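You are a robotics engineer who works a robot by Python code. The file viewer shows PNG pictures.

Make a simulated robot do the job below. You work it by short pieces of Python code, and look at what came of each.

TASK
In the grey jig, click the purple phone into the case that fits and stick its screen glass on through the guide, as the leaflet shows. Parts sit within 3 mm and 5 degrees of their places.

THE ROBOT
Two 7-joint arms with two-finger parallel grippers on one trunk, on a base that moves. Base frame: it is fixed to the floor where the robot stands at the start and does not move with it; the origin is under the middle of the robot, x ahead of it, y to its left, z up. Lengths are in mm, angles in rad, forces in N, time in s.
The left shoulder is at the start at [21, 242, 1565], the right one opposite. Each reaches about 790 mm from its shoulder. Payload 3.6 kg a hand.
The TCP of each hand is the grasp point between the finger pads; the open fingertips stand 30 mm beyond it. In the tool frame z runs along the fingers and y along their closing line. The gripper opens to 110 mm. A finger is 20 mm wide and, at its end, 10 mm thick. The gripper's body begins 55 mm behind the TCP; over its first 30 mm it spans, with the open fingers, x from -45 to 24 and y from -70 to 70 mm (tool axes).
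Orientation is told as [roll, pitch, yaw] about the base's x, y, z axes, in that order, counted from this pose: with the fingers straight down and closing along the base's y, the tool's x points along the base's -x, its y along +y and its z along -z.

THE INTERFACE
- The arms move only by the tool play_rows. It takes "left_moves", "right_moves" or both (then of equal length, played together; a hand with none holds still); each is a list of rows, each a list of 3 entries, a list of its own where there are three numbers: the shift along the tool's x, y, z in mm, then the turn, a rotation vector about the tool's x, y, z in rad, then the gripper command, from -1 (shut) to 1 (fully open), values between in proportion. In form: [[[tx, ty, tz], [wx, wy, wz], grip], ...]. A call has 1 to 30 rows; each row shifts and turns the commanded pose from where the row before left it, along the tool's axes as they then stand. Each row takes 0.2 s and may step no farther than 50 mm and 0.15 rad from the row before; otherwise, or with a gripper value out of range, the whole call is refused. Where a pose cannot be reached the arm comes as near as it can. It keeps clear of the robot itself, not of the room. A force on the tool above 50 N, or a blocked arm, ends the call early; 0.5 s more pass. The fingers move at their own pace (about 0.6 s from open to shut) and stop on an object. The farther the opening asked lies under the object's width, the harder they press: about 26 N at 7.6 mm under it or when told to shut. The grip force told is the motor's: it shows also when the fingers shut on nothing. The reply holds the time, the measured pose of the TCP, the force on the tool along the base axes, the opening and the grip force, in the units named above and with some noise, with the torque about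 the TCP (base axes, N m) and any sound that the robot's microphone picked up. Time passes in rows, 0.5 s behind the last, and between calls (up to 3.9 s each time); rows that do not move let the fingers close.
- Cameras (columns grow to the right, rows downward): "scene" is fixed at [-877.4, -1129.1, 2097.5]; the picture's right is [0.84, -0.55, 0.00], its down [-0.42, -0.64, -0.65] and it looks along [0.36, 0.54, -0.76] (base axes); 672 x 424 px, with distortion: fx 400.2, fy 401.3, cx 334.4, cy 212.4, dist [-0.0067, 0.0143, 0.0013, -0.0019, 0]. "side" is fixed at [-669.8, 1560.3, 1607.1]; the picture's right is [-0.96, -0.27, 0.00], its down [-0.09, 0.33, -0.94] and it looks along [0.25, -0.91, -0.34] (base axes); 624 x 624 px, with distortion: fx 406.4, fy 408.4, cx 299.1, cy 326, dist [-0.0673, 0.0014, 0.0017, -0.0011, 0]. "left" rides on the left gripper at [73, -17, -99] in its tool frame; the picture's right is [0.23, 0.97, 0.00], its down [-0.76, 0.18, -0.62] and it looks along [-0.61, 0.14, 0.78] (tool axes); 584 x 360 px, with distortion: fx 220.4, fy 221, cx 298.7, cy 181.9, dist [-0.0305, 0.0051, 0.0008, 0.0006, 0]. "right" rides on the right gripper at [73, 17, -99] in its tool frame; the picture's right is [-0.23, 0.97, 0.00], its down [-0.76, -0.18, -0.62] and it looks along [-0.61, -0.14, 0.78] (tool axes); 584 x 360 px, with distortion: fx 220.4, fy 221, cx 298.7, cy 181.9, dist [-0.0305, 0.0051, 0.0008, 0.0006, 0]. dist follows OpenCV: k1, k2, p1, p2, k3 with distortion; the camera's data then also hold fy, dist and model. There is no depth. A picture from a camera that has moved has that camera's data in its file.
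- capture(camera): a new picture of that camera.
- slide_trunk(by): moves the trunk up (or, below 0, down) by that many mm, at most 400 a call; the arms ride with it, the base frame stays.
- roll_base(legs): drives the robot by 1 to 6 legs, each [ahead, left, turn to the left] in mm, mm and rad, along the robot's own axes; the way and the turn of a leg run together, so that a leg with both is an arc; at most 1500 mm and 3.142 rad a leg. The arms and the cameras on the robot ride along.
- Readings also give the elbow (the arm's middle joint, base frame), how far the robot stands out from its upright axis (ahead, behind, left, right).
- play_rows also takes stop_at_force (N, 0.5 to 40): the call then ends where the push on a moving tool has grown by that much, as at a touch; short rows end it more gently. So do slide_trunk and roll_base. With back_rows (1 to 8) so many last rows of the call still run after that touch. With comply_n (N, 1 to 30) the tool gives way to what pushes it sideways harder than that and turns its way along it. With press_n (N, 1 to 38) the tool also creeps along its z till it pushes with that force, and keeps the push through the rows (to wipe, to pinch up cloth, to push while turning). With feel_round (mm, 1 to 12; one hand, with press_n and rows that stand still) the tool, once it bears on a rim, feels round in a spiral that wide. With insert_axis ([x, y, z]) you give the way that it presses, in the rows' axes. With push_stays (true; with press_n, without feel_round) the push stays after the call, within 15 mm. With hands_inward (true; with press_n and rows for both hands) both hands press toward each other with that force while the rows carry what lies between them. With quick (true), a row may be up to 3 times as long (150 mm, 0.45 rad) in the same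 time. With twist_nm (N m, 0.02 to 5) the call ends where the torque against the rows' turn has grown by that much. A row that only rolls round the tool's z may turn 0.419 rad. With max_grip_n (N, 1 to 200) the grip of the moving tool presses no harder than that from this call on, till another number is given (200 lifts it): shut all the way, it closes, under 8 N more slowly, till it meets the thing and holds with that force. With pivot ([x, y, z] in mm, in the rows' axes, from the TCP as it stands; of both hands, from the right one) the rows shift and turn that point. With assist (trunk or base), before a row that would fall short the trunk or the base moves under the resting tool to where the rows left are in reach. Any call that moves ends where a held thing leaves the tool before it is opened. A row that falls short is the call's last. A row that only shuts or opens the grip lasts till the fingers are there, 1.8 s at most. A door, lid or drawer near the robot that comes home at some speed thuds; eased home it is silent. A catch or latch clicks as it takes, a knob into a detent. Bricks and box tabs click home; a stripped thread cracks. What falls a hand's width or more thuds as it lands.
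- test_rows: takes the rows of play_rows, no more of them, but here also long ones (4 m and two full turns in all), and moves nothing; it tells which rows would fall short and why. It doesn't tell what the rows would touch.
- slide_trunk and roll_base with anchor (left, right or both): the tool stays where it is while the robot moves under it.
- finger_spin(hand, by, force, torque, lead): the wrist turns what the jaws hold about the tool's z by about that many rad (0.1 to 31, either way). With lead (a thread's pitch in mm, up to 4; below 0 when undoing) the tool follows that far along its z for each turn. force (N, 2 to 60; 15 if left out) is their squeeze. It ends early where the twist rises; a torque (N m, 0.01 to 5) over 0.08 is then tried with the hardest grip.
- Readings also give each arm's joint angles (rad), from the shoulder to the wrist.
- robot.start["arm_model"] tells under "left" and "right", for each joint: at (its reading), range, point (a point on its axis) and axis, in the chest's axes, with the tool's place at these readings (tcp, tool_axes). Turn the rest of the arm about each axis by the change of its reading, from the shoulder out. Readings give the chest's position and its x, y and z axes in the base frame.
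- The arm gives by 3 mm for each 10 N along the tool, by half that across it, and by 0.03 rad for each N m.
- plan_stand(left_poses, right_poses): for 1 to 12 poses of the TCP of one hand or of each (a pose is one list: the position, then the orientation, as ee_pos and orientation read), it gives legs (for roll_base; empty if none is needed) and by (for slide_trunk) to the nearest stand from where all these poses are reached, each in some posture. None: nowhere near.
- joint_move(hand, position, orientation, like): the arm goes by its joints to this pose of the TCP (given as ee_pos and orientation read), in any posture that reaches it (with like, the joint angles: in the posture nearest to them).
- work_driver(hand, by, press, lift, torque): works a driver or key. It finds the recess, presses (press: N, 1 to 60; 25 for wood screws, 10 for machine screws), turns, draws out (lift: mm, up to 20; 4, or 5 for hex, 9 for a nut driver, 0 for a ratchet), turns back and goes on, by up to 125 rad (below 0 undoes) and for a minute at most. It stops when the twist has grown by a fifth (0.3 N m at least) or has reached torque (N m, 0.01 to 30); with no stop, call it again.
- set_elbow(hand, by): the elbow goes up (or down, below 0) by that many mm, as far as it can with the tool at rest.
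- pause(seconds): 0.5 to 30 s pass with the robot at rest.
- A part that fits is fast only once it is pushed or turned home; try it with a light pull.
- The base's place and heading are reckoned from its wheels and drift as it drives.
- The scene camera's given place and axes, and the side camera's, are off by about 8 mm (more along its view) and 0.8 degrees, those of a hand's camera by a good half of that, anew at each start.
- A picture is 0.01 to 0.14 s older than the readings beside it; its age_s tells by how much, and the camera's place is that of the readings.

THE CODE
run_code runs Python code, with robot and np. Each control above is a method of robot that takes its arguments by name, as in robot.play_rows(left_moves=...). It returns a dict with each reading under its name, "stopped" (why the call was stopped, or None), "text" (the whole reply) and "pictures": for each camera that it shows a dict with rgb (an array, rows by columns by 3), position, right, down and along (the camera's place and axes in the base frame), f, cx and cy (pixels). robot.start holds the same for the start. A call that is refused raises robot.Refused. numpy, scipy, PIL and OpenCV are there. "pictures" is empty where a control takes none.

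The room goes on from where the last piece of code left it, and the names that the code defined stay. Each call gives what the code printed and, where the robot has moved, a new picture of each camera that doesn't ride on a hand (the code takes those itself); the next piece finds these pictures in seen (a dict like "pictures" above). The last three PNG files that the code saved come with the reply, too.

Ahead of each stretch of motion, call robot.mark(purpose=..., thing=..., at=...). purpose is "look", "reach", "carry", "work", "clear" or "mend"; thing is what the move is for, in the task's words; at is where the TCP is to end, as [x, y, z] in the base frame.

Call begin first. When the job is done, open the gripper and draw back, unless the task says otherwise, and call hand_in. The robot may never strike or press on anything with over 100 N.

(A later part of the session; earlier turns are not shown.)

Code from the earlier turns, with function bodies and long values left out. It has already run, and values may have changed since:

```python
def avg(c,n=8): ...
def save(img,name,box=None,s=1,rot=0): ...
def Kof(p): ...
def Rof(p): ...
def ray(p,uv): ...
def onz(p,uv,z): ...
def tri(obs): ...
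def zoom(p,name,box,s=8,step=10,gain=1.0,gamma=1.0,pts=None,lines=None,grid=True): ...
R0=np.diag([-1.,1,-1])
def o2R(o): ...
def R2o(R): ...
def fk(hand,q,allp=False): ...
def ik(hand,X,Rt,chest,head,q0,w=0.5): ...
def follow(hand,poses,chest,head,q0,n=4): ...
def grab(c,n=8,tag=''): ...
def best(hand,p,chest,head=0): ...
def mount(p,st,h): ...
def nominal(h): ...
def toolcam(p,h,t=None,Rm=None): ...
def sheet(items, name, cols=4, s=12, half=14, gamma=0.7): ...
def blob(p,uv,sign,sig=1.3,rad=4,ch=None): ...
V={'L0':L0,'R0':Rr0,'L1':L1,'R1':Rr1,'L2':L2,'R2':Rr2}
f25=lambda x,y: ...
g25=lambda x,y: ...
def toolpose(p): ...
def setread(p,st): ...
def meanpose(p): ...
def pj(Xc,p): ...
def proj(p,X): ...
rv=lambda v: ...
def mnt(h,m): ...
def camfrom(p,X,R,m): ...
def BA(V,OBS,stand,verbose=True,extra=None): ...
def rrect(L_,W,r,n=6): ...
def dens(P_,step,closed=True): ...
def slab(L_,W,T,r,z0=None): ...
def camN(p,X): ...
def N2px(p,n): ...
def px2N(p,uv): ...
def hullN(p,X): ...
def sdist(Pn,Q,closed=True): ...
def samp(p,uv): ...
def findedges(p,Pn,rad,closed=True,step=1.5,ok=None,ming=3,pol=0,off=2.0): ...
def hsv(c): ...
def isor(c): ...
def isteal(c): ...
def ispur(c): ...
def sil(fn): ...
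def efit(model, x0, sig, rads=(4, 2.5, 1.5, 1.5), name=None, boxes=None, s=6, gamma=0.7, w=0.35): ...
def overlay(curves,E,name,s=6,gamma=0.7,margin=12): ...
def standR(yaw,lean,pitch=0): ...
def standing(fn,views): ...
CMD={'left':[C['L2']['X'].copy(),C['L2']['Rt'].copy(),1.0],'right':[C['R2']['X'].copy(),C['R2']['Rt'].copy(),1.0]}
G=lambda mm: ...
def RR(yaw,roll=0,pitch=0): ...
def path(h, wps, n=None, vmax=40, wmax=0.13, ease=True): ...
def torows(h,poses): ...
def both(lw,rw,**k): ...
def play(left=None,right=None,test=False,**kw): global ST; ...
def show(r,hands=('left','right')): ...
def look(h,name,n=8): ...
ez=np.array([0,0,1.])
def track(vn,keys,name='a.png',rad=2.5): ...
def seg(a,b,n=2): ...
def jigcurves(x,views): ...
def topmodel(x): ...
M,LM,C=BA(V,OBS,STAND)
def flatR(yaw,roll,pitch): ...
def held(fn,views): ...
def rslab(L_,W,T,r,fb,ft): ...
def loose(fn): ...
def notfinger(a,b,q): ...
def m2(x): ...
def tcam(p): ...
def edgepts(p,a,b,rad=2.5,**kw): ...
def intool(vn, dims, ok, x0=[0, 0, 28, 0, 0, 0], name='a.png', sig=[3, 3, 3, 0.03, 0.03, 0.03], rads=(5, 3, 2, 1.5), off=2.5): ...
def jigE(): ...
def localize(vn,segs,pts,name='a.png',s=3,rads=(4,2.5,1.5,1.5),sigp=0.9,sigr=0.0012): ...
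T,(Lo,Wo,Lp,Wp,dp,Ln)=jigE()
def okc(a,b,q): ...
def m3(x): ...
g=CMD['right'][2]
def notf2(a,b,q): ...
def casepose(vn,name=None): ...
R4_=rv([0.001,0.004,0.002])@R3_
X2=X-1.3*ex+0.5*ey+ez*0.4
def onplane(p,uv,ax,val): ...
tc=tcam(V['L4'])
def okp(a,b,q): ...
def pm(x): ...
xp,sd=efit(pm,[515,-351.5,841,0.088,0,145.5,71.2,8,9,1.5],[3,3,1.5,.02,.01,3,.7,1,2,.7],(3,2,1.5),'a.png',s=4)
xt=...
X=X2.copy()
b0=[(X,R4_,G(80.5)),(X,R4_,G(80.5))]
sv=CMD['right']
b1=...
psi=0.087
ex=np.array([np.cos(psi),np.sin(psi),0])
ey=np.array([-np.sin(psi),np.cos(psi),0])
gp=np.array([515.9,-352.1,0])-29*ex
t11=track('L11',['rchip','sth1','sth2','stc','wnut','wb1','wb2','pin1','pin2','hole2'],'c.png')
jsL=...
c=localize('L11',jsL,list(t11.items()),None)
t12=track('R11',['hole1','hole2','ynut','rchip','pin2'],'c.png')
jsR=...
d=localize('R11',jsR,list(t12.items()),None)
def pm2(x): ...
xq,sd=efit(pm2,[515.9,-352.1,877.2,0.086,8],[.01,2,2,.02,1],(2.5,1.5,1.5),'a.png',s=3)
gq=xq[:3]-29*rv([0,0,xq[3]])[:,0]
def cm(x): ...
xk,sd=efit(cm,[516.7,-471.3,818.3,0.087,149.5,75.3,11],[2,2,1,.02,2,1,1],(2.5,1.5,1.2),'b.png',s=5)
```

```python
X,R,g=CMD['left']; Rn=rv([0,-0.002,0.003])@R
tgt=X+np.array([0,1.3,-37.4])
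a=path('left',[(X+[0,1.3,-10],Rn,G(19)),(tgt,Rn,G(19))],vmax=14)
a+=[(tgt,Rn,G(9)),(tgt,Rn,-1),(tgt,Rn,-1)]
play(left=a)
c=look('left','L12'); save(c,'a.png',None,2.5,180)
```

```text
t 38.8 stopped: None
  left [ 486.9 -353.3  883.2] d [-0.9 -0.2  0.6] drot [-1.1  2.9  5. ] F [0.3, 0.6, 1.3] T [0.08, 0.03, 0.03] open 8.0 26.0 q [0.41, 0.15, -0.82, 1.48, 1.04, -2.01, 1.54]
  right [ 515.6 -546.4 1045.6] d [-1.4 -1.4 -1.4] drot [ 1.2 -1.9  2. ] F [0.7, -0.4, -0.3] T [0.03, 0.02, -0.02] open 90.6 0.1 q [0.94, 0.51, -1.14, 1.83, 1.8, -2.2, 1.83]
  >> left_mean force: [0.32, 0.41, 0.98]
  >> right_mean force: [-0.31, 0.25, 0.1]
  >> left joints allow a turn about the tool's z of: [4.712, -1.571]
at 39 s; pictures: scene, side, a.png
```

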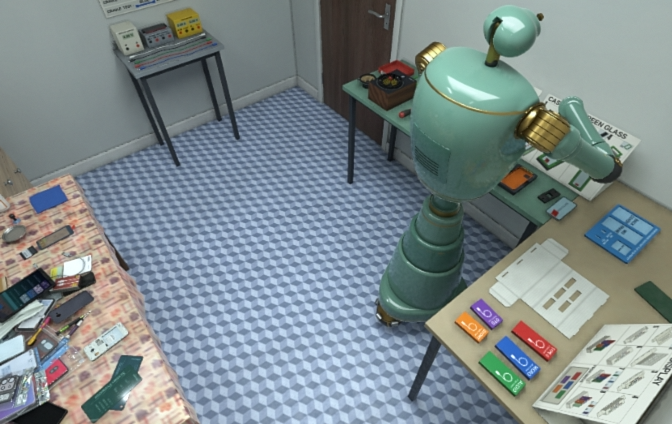

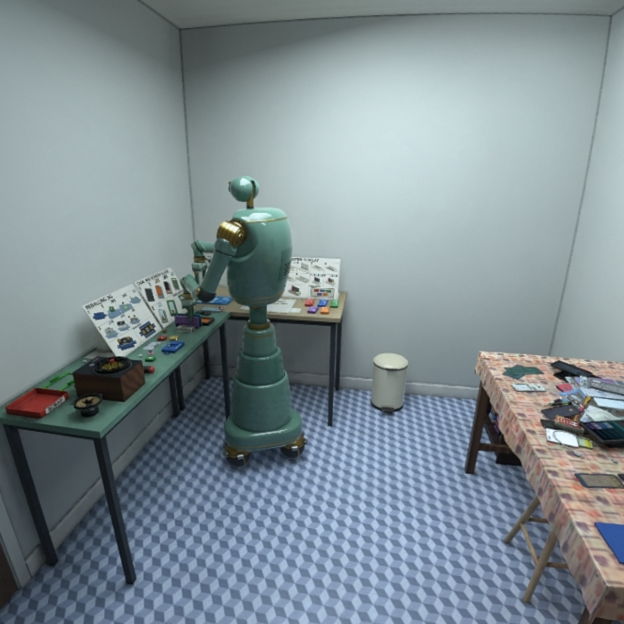

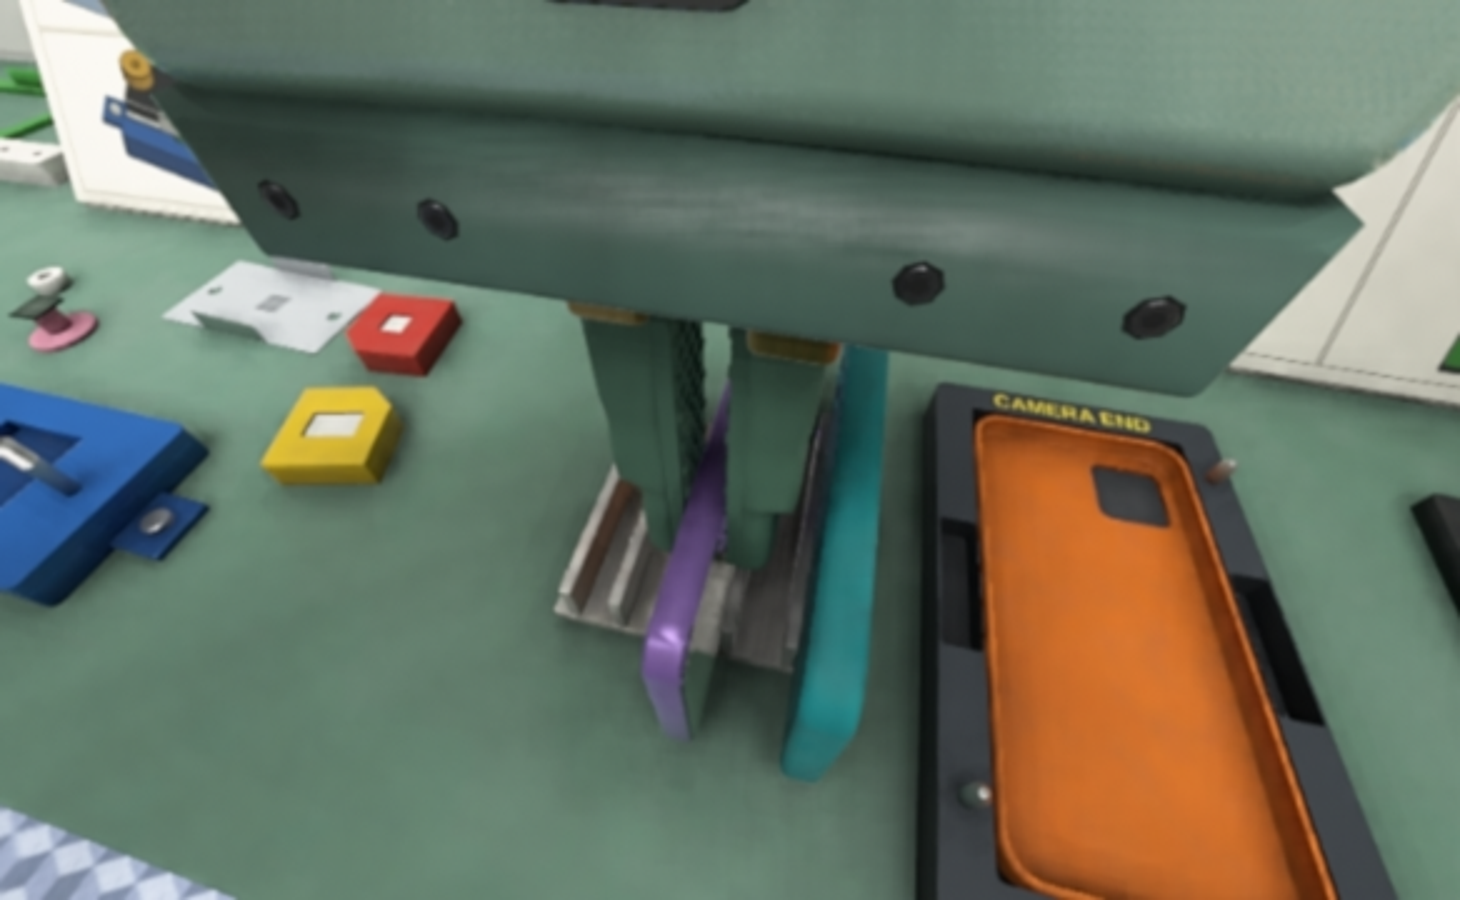

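```python
psi=0.088
ex=np.array([np.cos(psi),np.sin(psi),0]); ey=np.array([-np.sin(psi),np.cos(psi),0])
H=np.array([516.6,-471.9,985.]); HL=H-29*ex+42.1*ey+[0.8,0,0]
X,R,g=CMD['left']
robot.mark(purpose='carry',thing='purple phone',at=HL.tolist())
a0=[(X+ez*dz,R,-1) for dz in (6,18,36,58,78)]
sv=CMD['left']; CMD['left']=list(a0[-1])
a1=path('left',[(X+ez*92-ey*3,RR(psi-.003,-0.07),-1),((X+HL)/2*[1,1,0]+ez*985,RR(psi-.003,-0.8),-1),(HL,RR(psi-.003,-np.pi/2,-0.003),-1)],wmax=0.125); CMD['left']=sv
a=a0+a1; n=len(a); k=10
print([np.round(x+r@[0,0,78])[1:].tolist() for x,r,g in a[3:10]])
b=[tuple(CMD['right'])]*k+path('right',[(H+ez*62+[-0.5,1,1],RR(psi-.002),G(88))],n=n-k)
r=play(a,b,test=True)
if 'every row' in r['text']:
    play(a,b)
    c=look('left','L13'); d=look('right','R13')
    save(c,'a.png',None,2.5,180); save(d,'b.png',None,2.5,180)
```

```text
[[-353.0, 863.0], [-353.0, 883.0], [-360.0, 896.0], [-375.0, 901.0], [-390.0, 906.0], [-405.0, 912.0], [-420.0, 917.0]]
every row is in reach
t 43.2 stopped: None
  left [ 484.4 -432.3  984.6] d [-0.4  0.2 -0.4] drot [0.5 3.1 4. ] F [-0.4, 0.6, -2.2] T [0.08, 0.06, 0.0] open 8.0 26.5 q [0.1, -0.04, -0.14, 1.36, 2.05, -1.6, 0.33]
  right [ 515.9 -471.7 1049.9] d [-0.2 -0.8  1.9] drot [-1.3  2.9  0. ] F [-0.2, -0.3, -0.7] T [-0.02, 0.02, 0.02] open 87.5 0.0 q [1.0, 0.3, -1.21, 1.7, 1.79, -2.22, 1.94]
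  >> left joints allow a turn about the tool's z of: [0.349, -3.316]
  >> right joints allow a turn about the tool's z of: [1.047, -5.061]
at 43 s; pictures: scene, side, a.png, b.png
```

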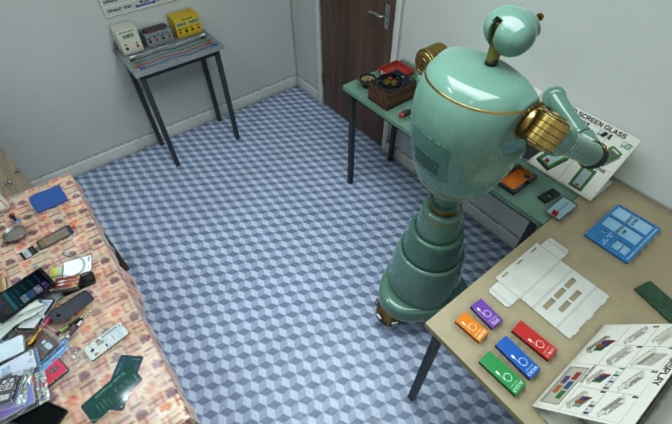

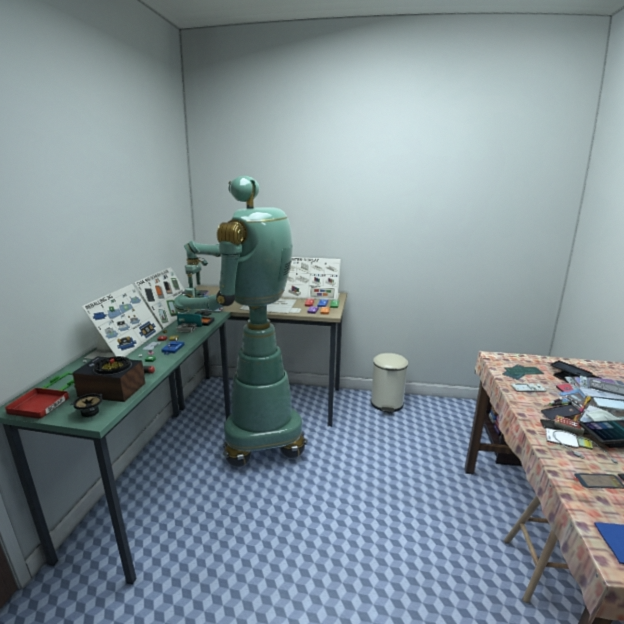

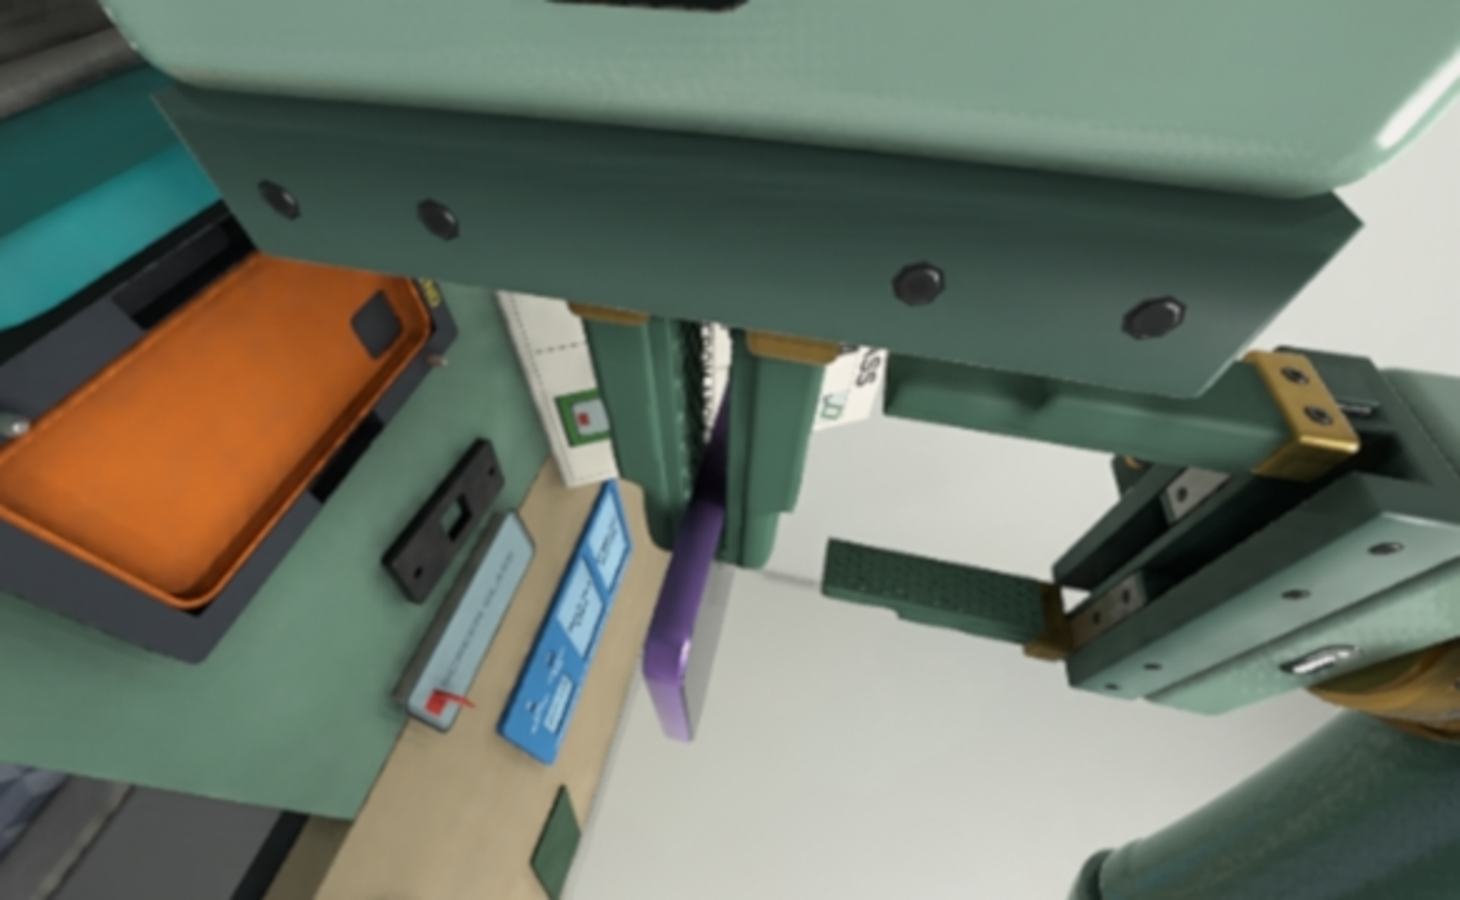

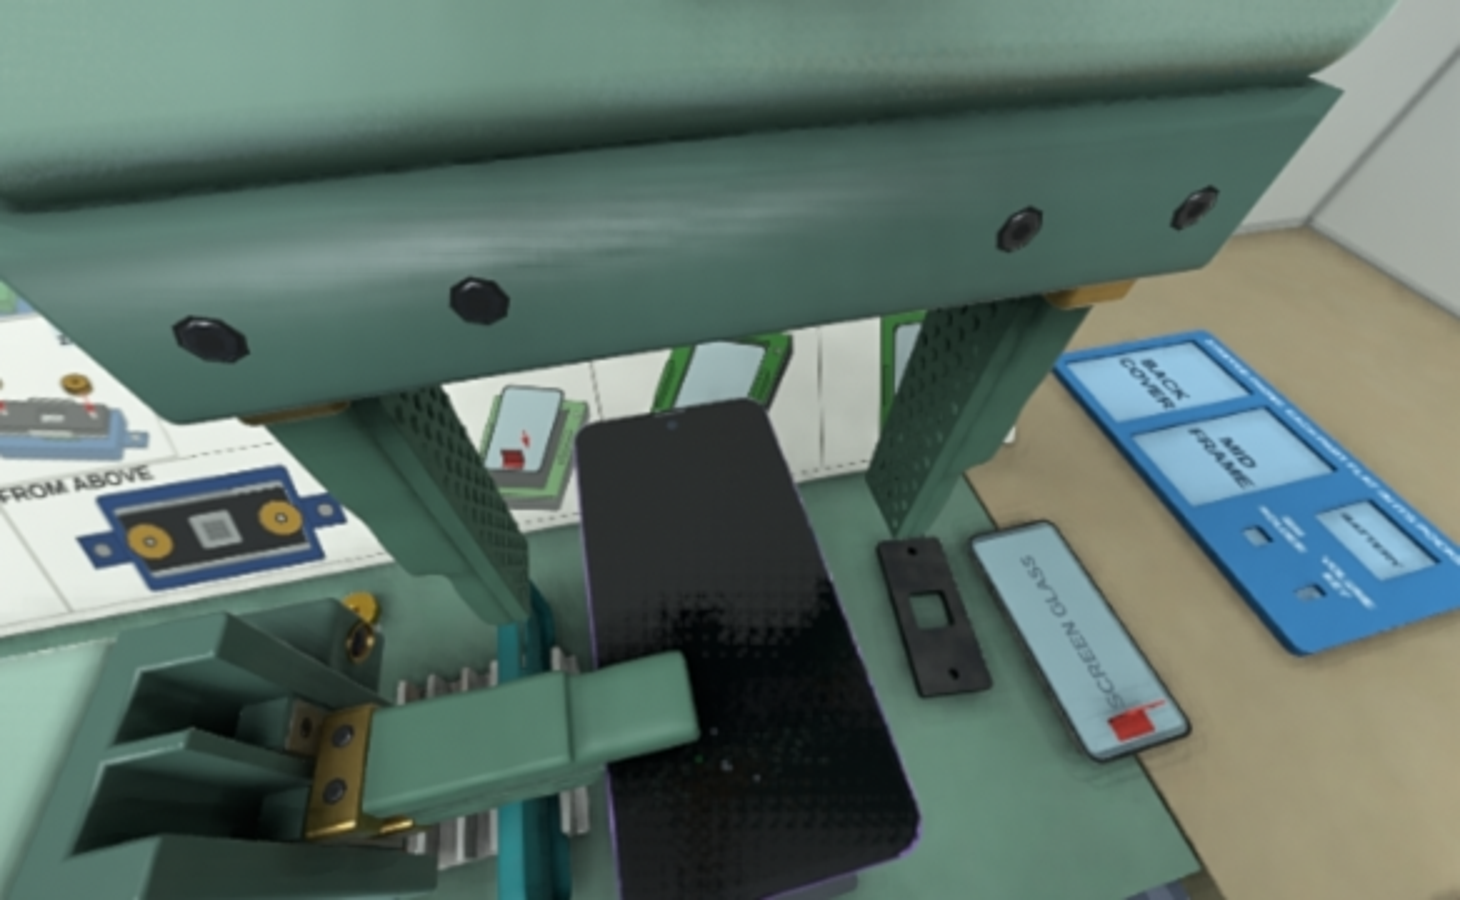

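```python
t13=track('R13',['hole1','hole2'],'c.png'); d=localize('R13',[],list(t13.items()),None)
t14=track('L13',['hole1','hole2','pin2'],'c.png')
jsL2=[T([-80,-Wo/2,0],[-25,-Wo/2,0]),T([25,-Wo/2,0],[45,-Wo/2,0]),T([-Lo/2,-Wo/2+6,0],[-Lo/2,10,0])]+[T([a_*Ln/2,b_*(Wo/2-2),0],[a_*Ln/2,b_*(Wp/2+3),0]) for a_,b_ in[(1,-1),(-1,-1),(-1,1)]]
c=localize('L13',jsL2,list(t14.items()),None)
def okdark(a,b,q): return (a.mean(1)<75)&(b.mean(1)>a.mean(1)+25)
def okL(a,b,q): return (b.mean(1)>110)|(a.mean(1)<0)
def m4(x):
    Rp=flatR(*x[3:6]); X=rslab(x[6],x[7],x[8],x[9],x[10],x[11])@Rp.T+x[:3]
    e=x[12]; o=rrect(x[6]-2*e,x[7]-2*e,x[9]-e,10); Xs=np.c_[o,np.full(len(o),x[8]/2)]@Rp.T+x[:3]
    return [(C['R13'],hullN(C['R13'],Xs),True,dict(ok=okdark,pol=1,off=2.5)),(C['L13'],hullN(C['L13'],X),True,dict(ok=okL,off=2.0,ming=2))]
xf,sd=efit(m4,[516.4,-471.7,984.3,0.089,0,0.003,145.6,71.3,8.3,9.5,1.7,1.2,0.6],[3,3,3,.03,.04,.03,2,1,.5,2,.7,.5,.3],(4,2.5,1.5,1.5),'a.png',s=4)
kk=np.r_[1,1,1,1000,1000,1000,np.ones(7)]; print(xf*kk,sd*kk)
print('in right tool',C['R13']['Rt'].T@(xf[:3]-C['R13']['X']))
print('in left tool',C['L13']['Rt'].T@(xf[:3]-C['L13']['X']))
zoom(C['L13'],'b.png',(275,55,345,205),8,gamma=0.8)
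```

```text
R13 corr [-0.2  0.3 -0.1  0.1  0.1 -0. ] n [] edge res [] pt res [array([ 0. , -0.2]), array([0.1, 0.1])]
  tool [ 515.5 -471.6 1049.3] [-1.4  1.8 85.6]
L13 corr [ 1.6 -1.4 -2.5 -0.  -0.4 -1.3] n [60, 15, 67, 7, 7, 14] edge res [0.0, 0.0, 0.21, 0.2, -0.41, -0.0] pt res [array([-0.1, -0.1]), array([0.3, 0. ]), array([-0.3, -0.2])]
  tool [ 485.6 -433.7  982.4] [-1569.3    -0.3    88.6]
n [304, 139] med |res| 0.10
[ 517.4 -472.   982.5   86.    -2.    -4.3  145.6   70.6    8.5    9.3    2.1    1.4   -0.2] [0.1 0.  0.1 1.1 4.3 1.9 0.4 0.4 0.4 0.4 0.6 0.5 0.2]
in right tool [-2.  -0.5 66.7]
in left tool [-28.4  -0.2  41. ]
at 43 s; pictures: c.png, a.png, b.png
```

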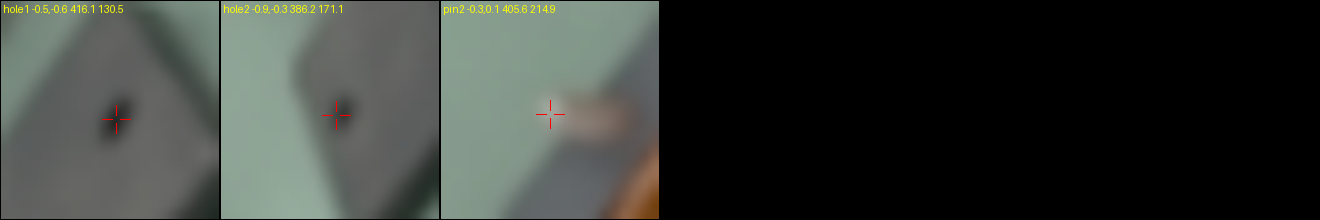

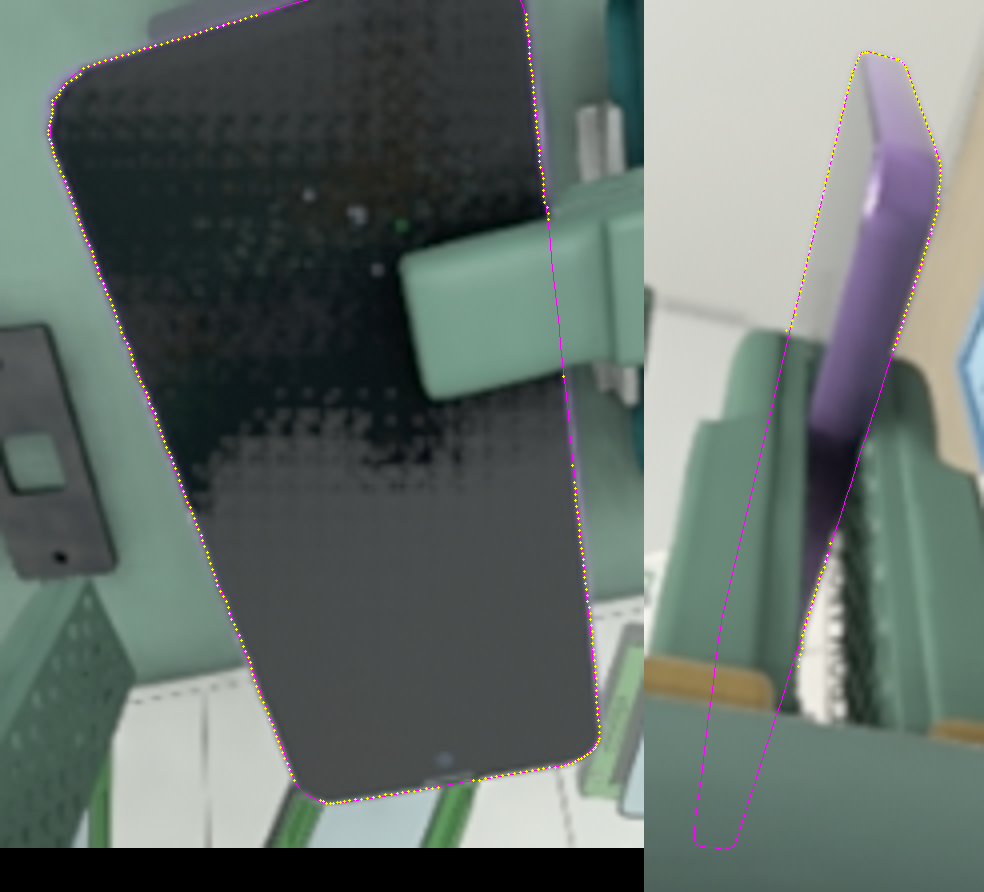

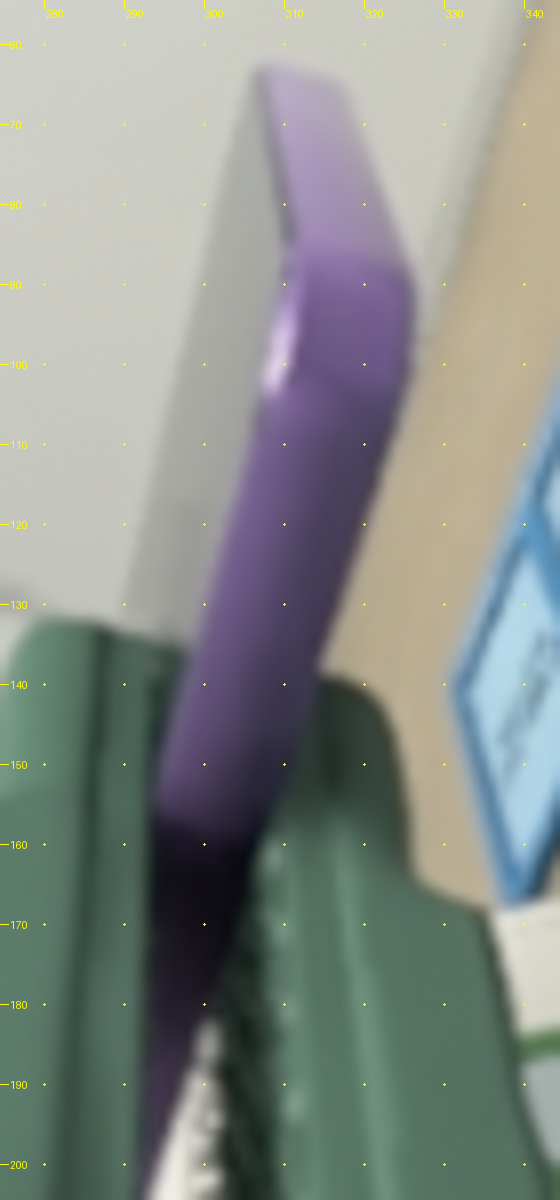

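```python
pL=V['L13']; camL=camfrom(pL,*meanpose(pL),M['left']); XLm,RLm=meanpose(pL)
XRm,RRm=C['R13']['X'],C['R13']['Rt']; w=87.5/2+0.5
def fe(dx):
    F=lambda a,b:seg(a,b)@RRm.T+XRm+dx
    return [F([8,-w,29.7],[-8,-w,29.7]),F([-9.7,-w,27],[-9.7,-w,-35]),F([8,w+3,29.7],[-7,w+3,29.7])]
def m5(x): return [(camL,camN(camL,s_),False,{}) for s_ in fe(x)[:2]]
x5,sd=efit(m5,[0,0,0],[1.,1.,3],(4,2.5,1.5),'a.png',s=8); print('right hand offset vs left readings',x5,sd)
zoom(camL,'b.png',(140,100,300,230),8,gamma=0.8,lines=[proj(camL,s_) for s_ in fe(x5)])
print('left reading',XLm,'localized',C['L13']['X'])
print('phone centre z by left reading',(XLm+RLm@[-28.4,-0.2,41])[2],'tips z',(XRm+x5)[2]-29.7)
```

```text
n [12, 50] med |res| 0.10
right hand offset vs left readings [-0.4 -0.2 -0.6] [0.6 0.8 0.2]
left reading [ 483.9 -432.3  984.9] localized [ 485.6 -433.7  982.4]
phone centre z by left reading 985.0137186520374 tips z 1018.9884161927607
at 43 s; pictures: a.png, b.png
```

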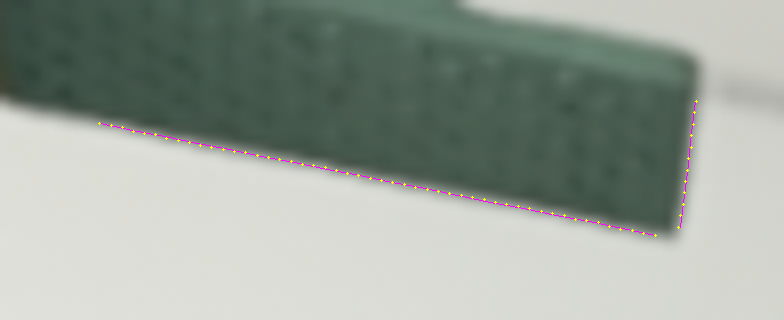

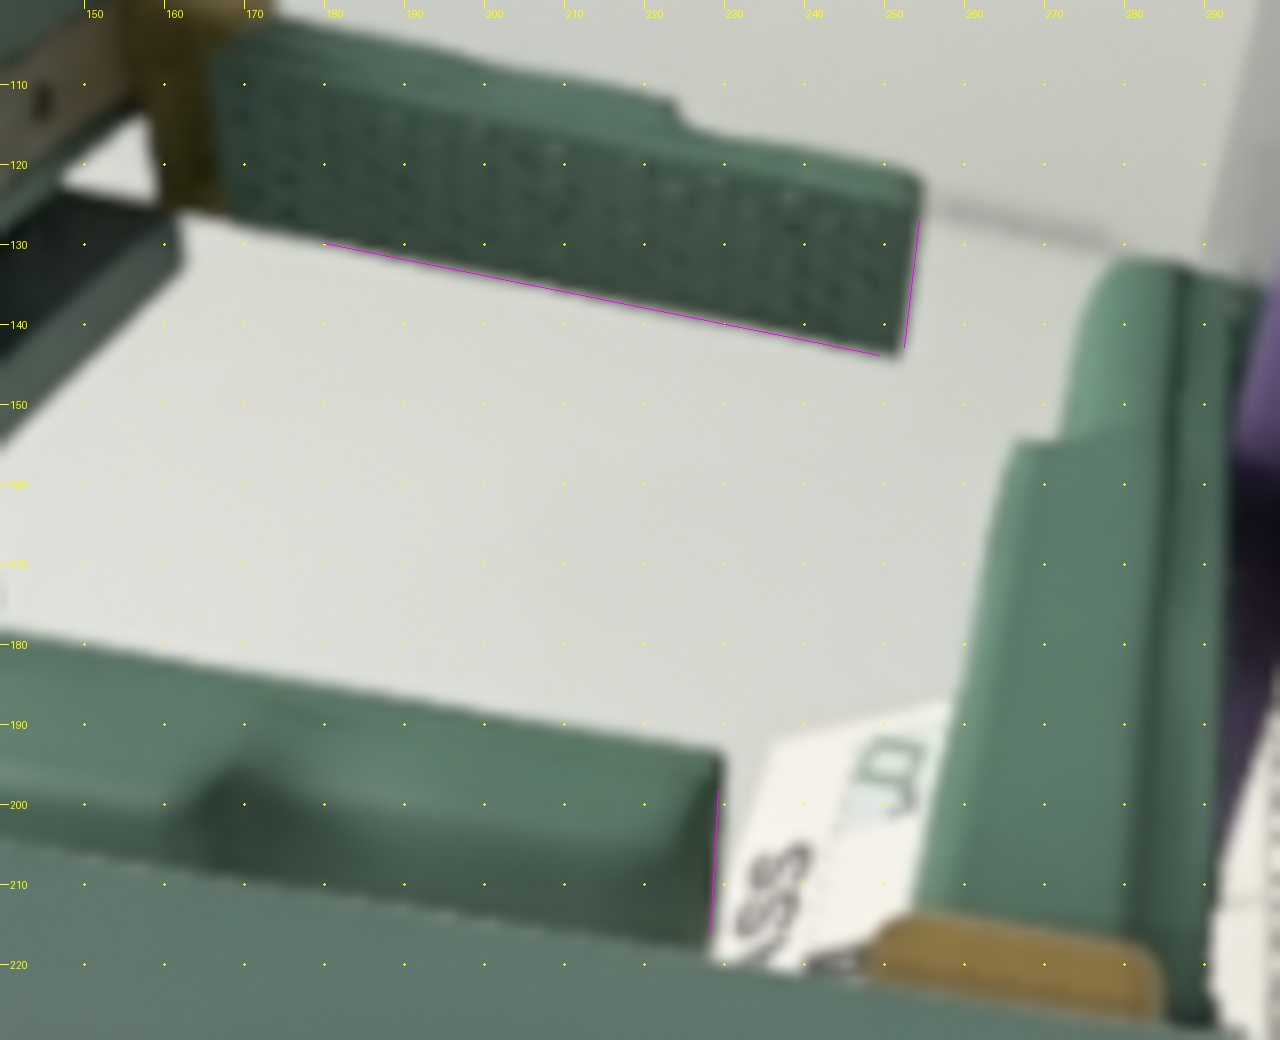

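```python
C['L13']=camL; C['R13']=camfrom(V['R13'],XRm+x5,RRm,M['right'])
xf,sd=efit(m4,[516,-471,985,0.087,0,0,145.6,71,8.3,9.5,2,1.3,0.4],[3,3,3,.03,.04,.03,2,1,.5,2,.7,.5,.5],(4,2.5,1.5,1.5))
print(xf*kk,sd*kk)
rel=xf[:3]-C['R13']['X']; print('rel',rel,'right ori',R2o(RRm)*1000)
XR,RRr,_=CMD['right']
want=rel+1.5*ex+ez*(29.7-0.5)
Rt_=flatR(*xf[3:6])@R0@RRm.T@RRr
print(want,R2o(Rt_)*1000)
robot.mark(purpose='reach',thing='purple phone',at=(XR+want).tolist())
play(right=path('right',[(XR+want*[1,1,.5],Rt_,G(84)),(XR+want,Rt_,G(80))],n=4))
c=look('left','L14'); d=look('right','R14')
save(c,'a.png',None,2.5,180); save(d,'b.png',None,2.5,180)
```

```text
n [303, 137] med |res| 0.10
[ 515.8 -472.1  984.8   85.9   -1.9   -3.8  144.7   70.9    8.6    9.9    2.2    1.3    0.6] [0.1 0.  0.1 1.1 4.6 2.  0.4 0.3 0.4 0.4 0.5 0.4 0.2]
rel [  0.7  -0.3 -63.9] right ori [-1.4  1.8 85.6]
[  2.2  -0.1 -34.7] [-0.6 -5.6 86.3]
t 44.9 stopped: None
  left [ 484.5 -432.3  984.6] d [-0.3  0.2 -0.4] drot [2.6 2.2 3. ] F [-1.1, -0.1, -1.5] T [0.09, 0.08, 0.0] open 8.0 25.8 q [0.1, -0.04, -0.14, 1.36, 2.05, -1.6, 0.33]
  right [ 518.1 -473.  1013.4] d [-0.2 -2.   0.1] drot [ 0.6 -0.3  0.7] F [-0.7, -0.2, 0.1] T [0.0, -0.01, 0.01] open 80.3 0.0 q [0.92, 0.28, -1.2, 1.64, 1.65, -2.14, 1.83]
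  >> right joints allow a turn about the tool's z of: [1.047, -4.712]
at 45 s; pictures: scene, side, a.png, b.png
```

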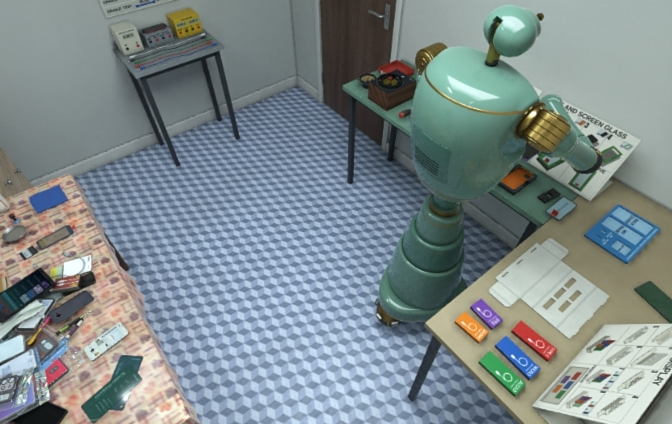

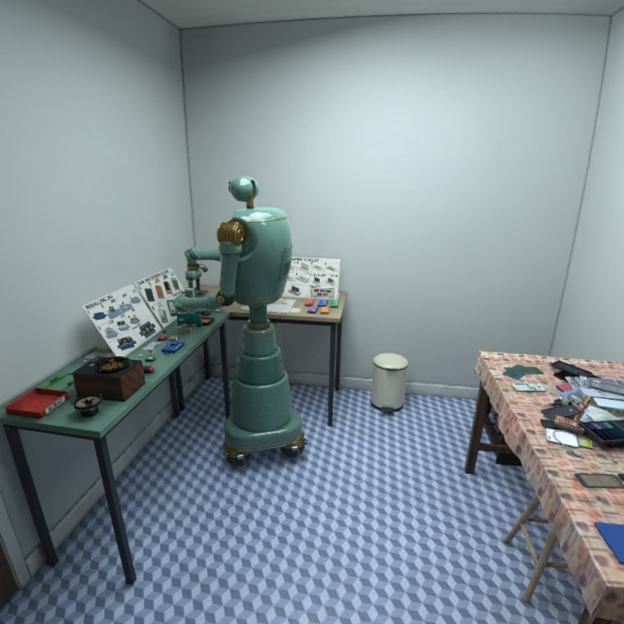

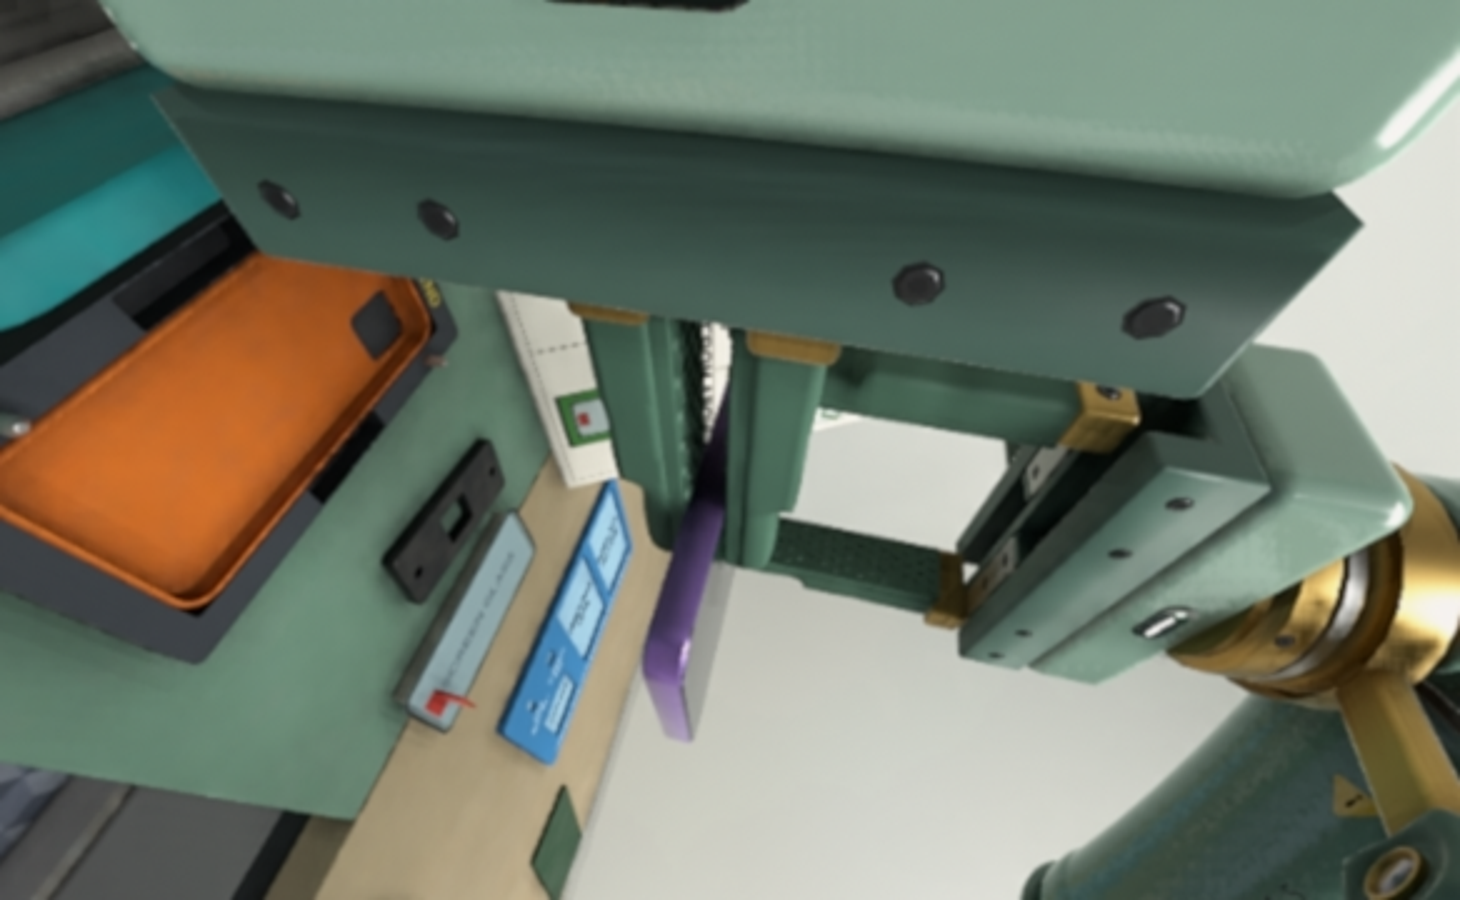

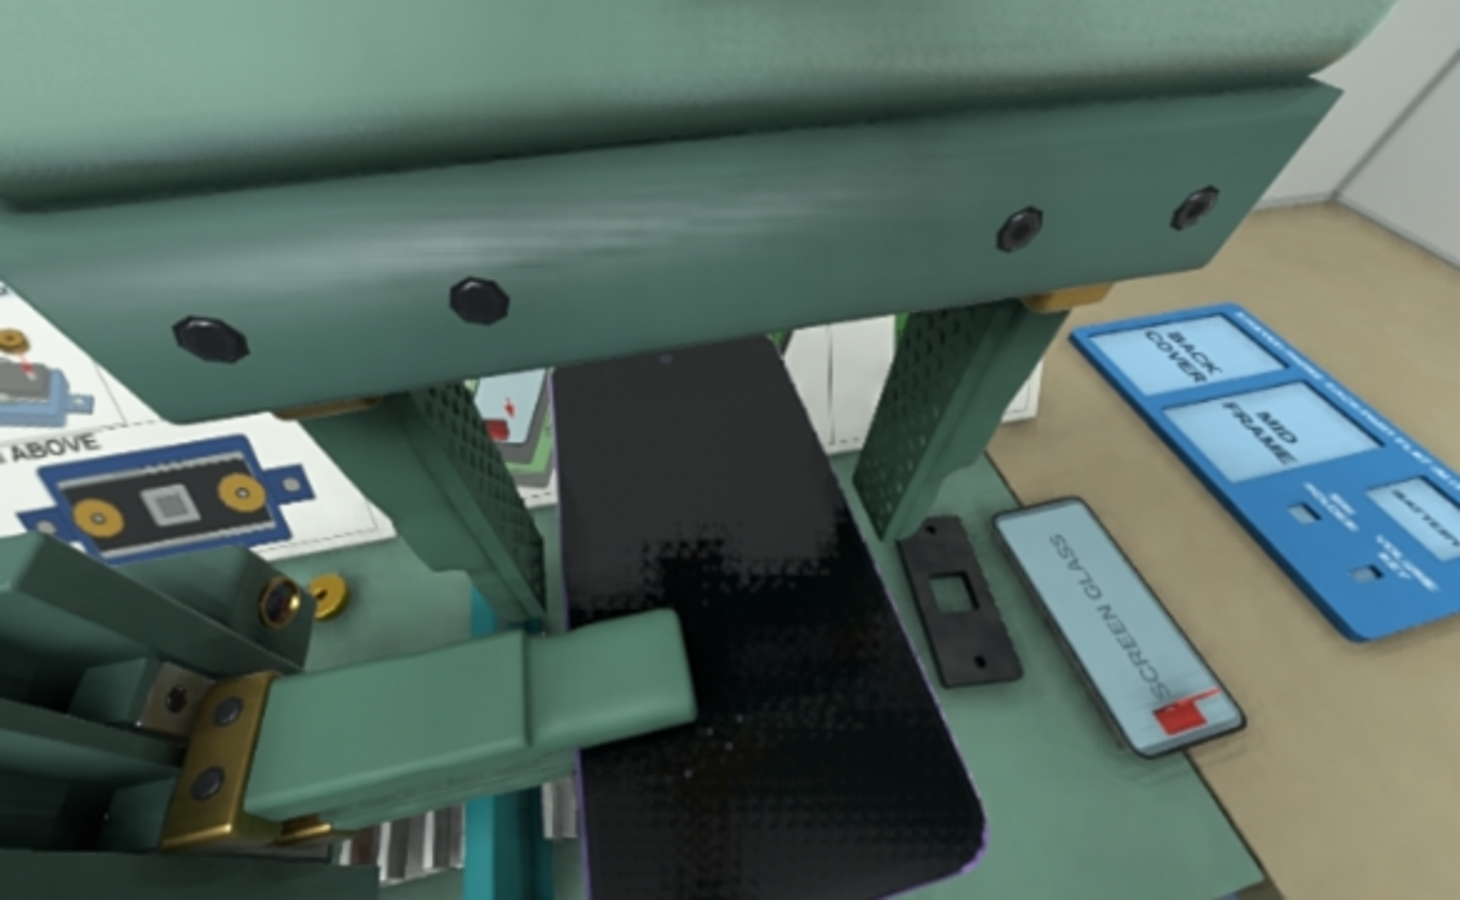

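```python
PH=xf[6:13].copy()
def phone_intool(vn,x0,name='a.png',sig=[3,3,3,.03,.006,.02],ok=okdark):
    p=V[vn]; cam=camfrom(p,np.zeros(3),R0,M[p['cam']]); e=PH[6]
    o=rrect(PH[0]-2*e,PH[1]-2*e,PH[3]-e,10); Xs=np.c_[o,np.full(len(o),PH[2]/2)]
    def m(x): return [(cam,hullN(cam,Xs@flatR(*x[3:6]).T+x[:3]),True,dict(ok=ok,pol=1,off=2.5))]
    x,sd=efit(m,x0,sig,(4,2.5,1.5,1.5),name,s=4); k=[1,1,1,1000,1000,1000]; print('xyz yaw roll pitch',np.round(x*k,2).tolist(),'sd',sd*k); return x
xi=phone_intool('R14',[-1.5,0.5,-29,0,0,0])
```

```text
n [332] med |res| 0.21
xyz yaw roll pitch [-2.28, 0.29, -29.05, 0.75, -16.49, 8.39] sd [0.1 0.1 0.1 1.  9.1 2.1]
at 45 s; pictures: a.png
```

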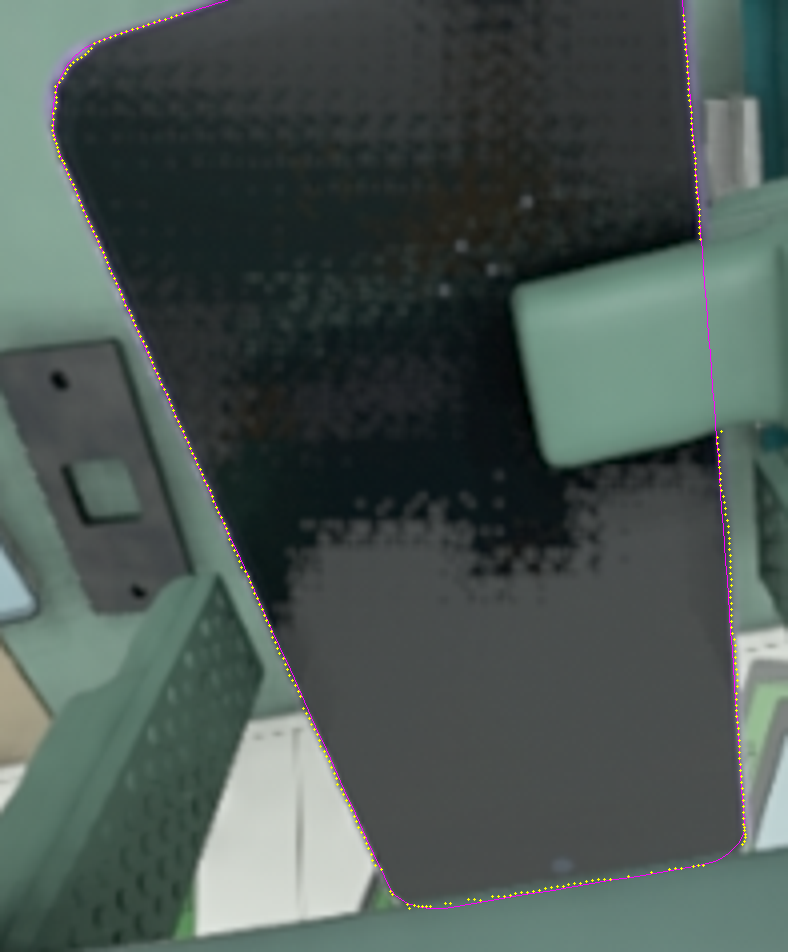

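```python
def vis(q,h='right'):
    return q[:,1]<(244-(q[:,0]-150)*0.15-4) if h=='right' else q[:,1]<(206+(q[:,0]-150)*0.15-4)
okd2=lambda a,b,q: okdark(a,b,q)&vis(q)
xi=phone_intool('R14',[-1.5,0.5,-29,0,0,0],ok=okd2)
xi0=phone_intool('R13',[0.7,-0.3,-64,0,0,0],None,ok=okd2)
```

```text
n [283] med |res| 0.20
xyz yaw roll pitch [-2.24, 0.25, -28.18, 1.34, -0.38, -6.74] sd [0.1 0.1 0.2 1.  6.1 3. ]
n [303] med |res| 0.10
xyz yaw roll pitch [0.75, -0.26, -63.93, 0.36, 1.66, -7.0] sd [0.1 0.1 0.1 1.1 5.2 2.4]
at 45 s; pictures: a.png
```

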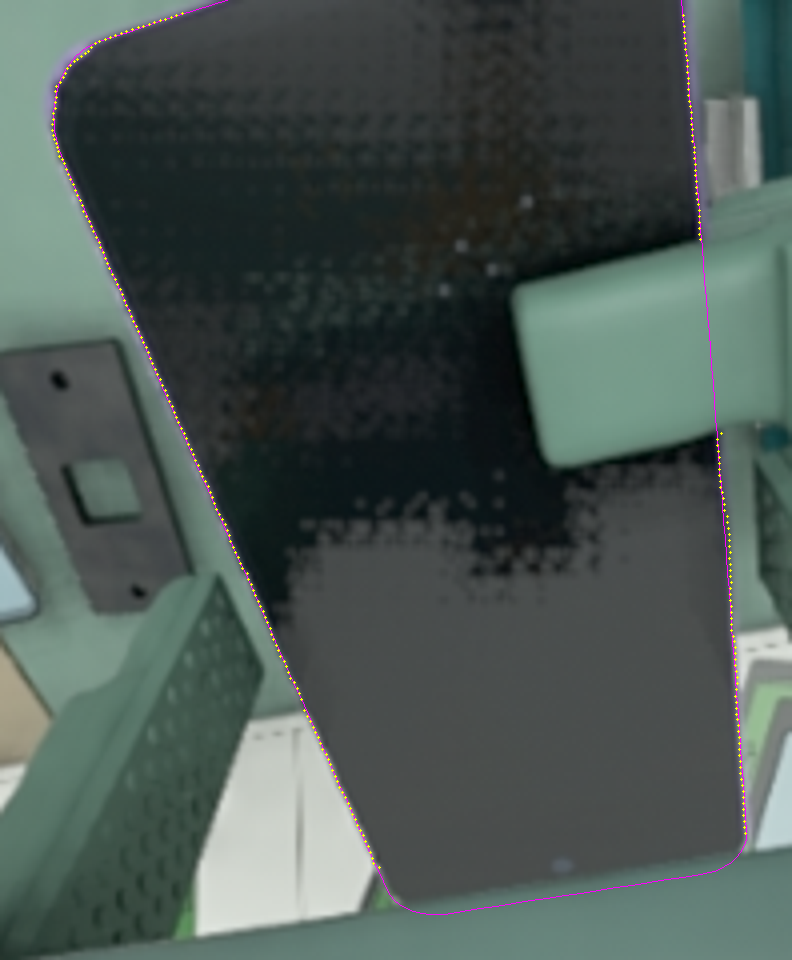

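```python
X,R,g=CMD['right']; X=X+[0,0.2,0.6]
play(right=[(X,R,G(73)),(X,R,G(67)),(X,R,G(58)),(X,R,G(58))]);
d=look('right','R15'); xi=phone_intool('R15',xi,ok=okd2)
```

```text
t 46.8 stopped: None
  left [ 484.6 -431.9  984.6] d [-0.2  0.6 -0.4] drot [1.6 2.2 7. ] F [-0.3, 0.3, -1.4] T [0.02, 0.11, 0.04] open 8.0 26.2 q [0.1, -0.04, -0.14, 1.36, 2.05, -1.6, 0.33]
  right [ 517.3 -470.1 1014.2] d [-1.   0.7  0.3] drot [-1.6  1.5  2.7] F [-0.9, -0.7, -1.0] T [-0.02, -0.01, 0.03] open 71.7 26.1 q [0.92, 0.28, -1.21, 1.64, 1.66, -2.14, 1.84]
  >> left_mean force: [0.15, 1.11, -0.97]
  >> right_mean force: [0.07, -1.03, -0.02]
  >> right joints allow a turn about the tool's z of: [1.047, -4.887]
n [254] med |res| 0.11
xyz yaw roll pitch [-2.01, 0.08, -29.03, 0.79, -0.66, -4.33] sd [0.1 0.  0.2 0.9 6.  2.8]
at 47 s; pictures: scene, side, a.png
```

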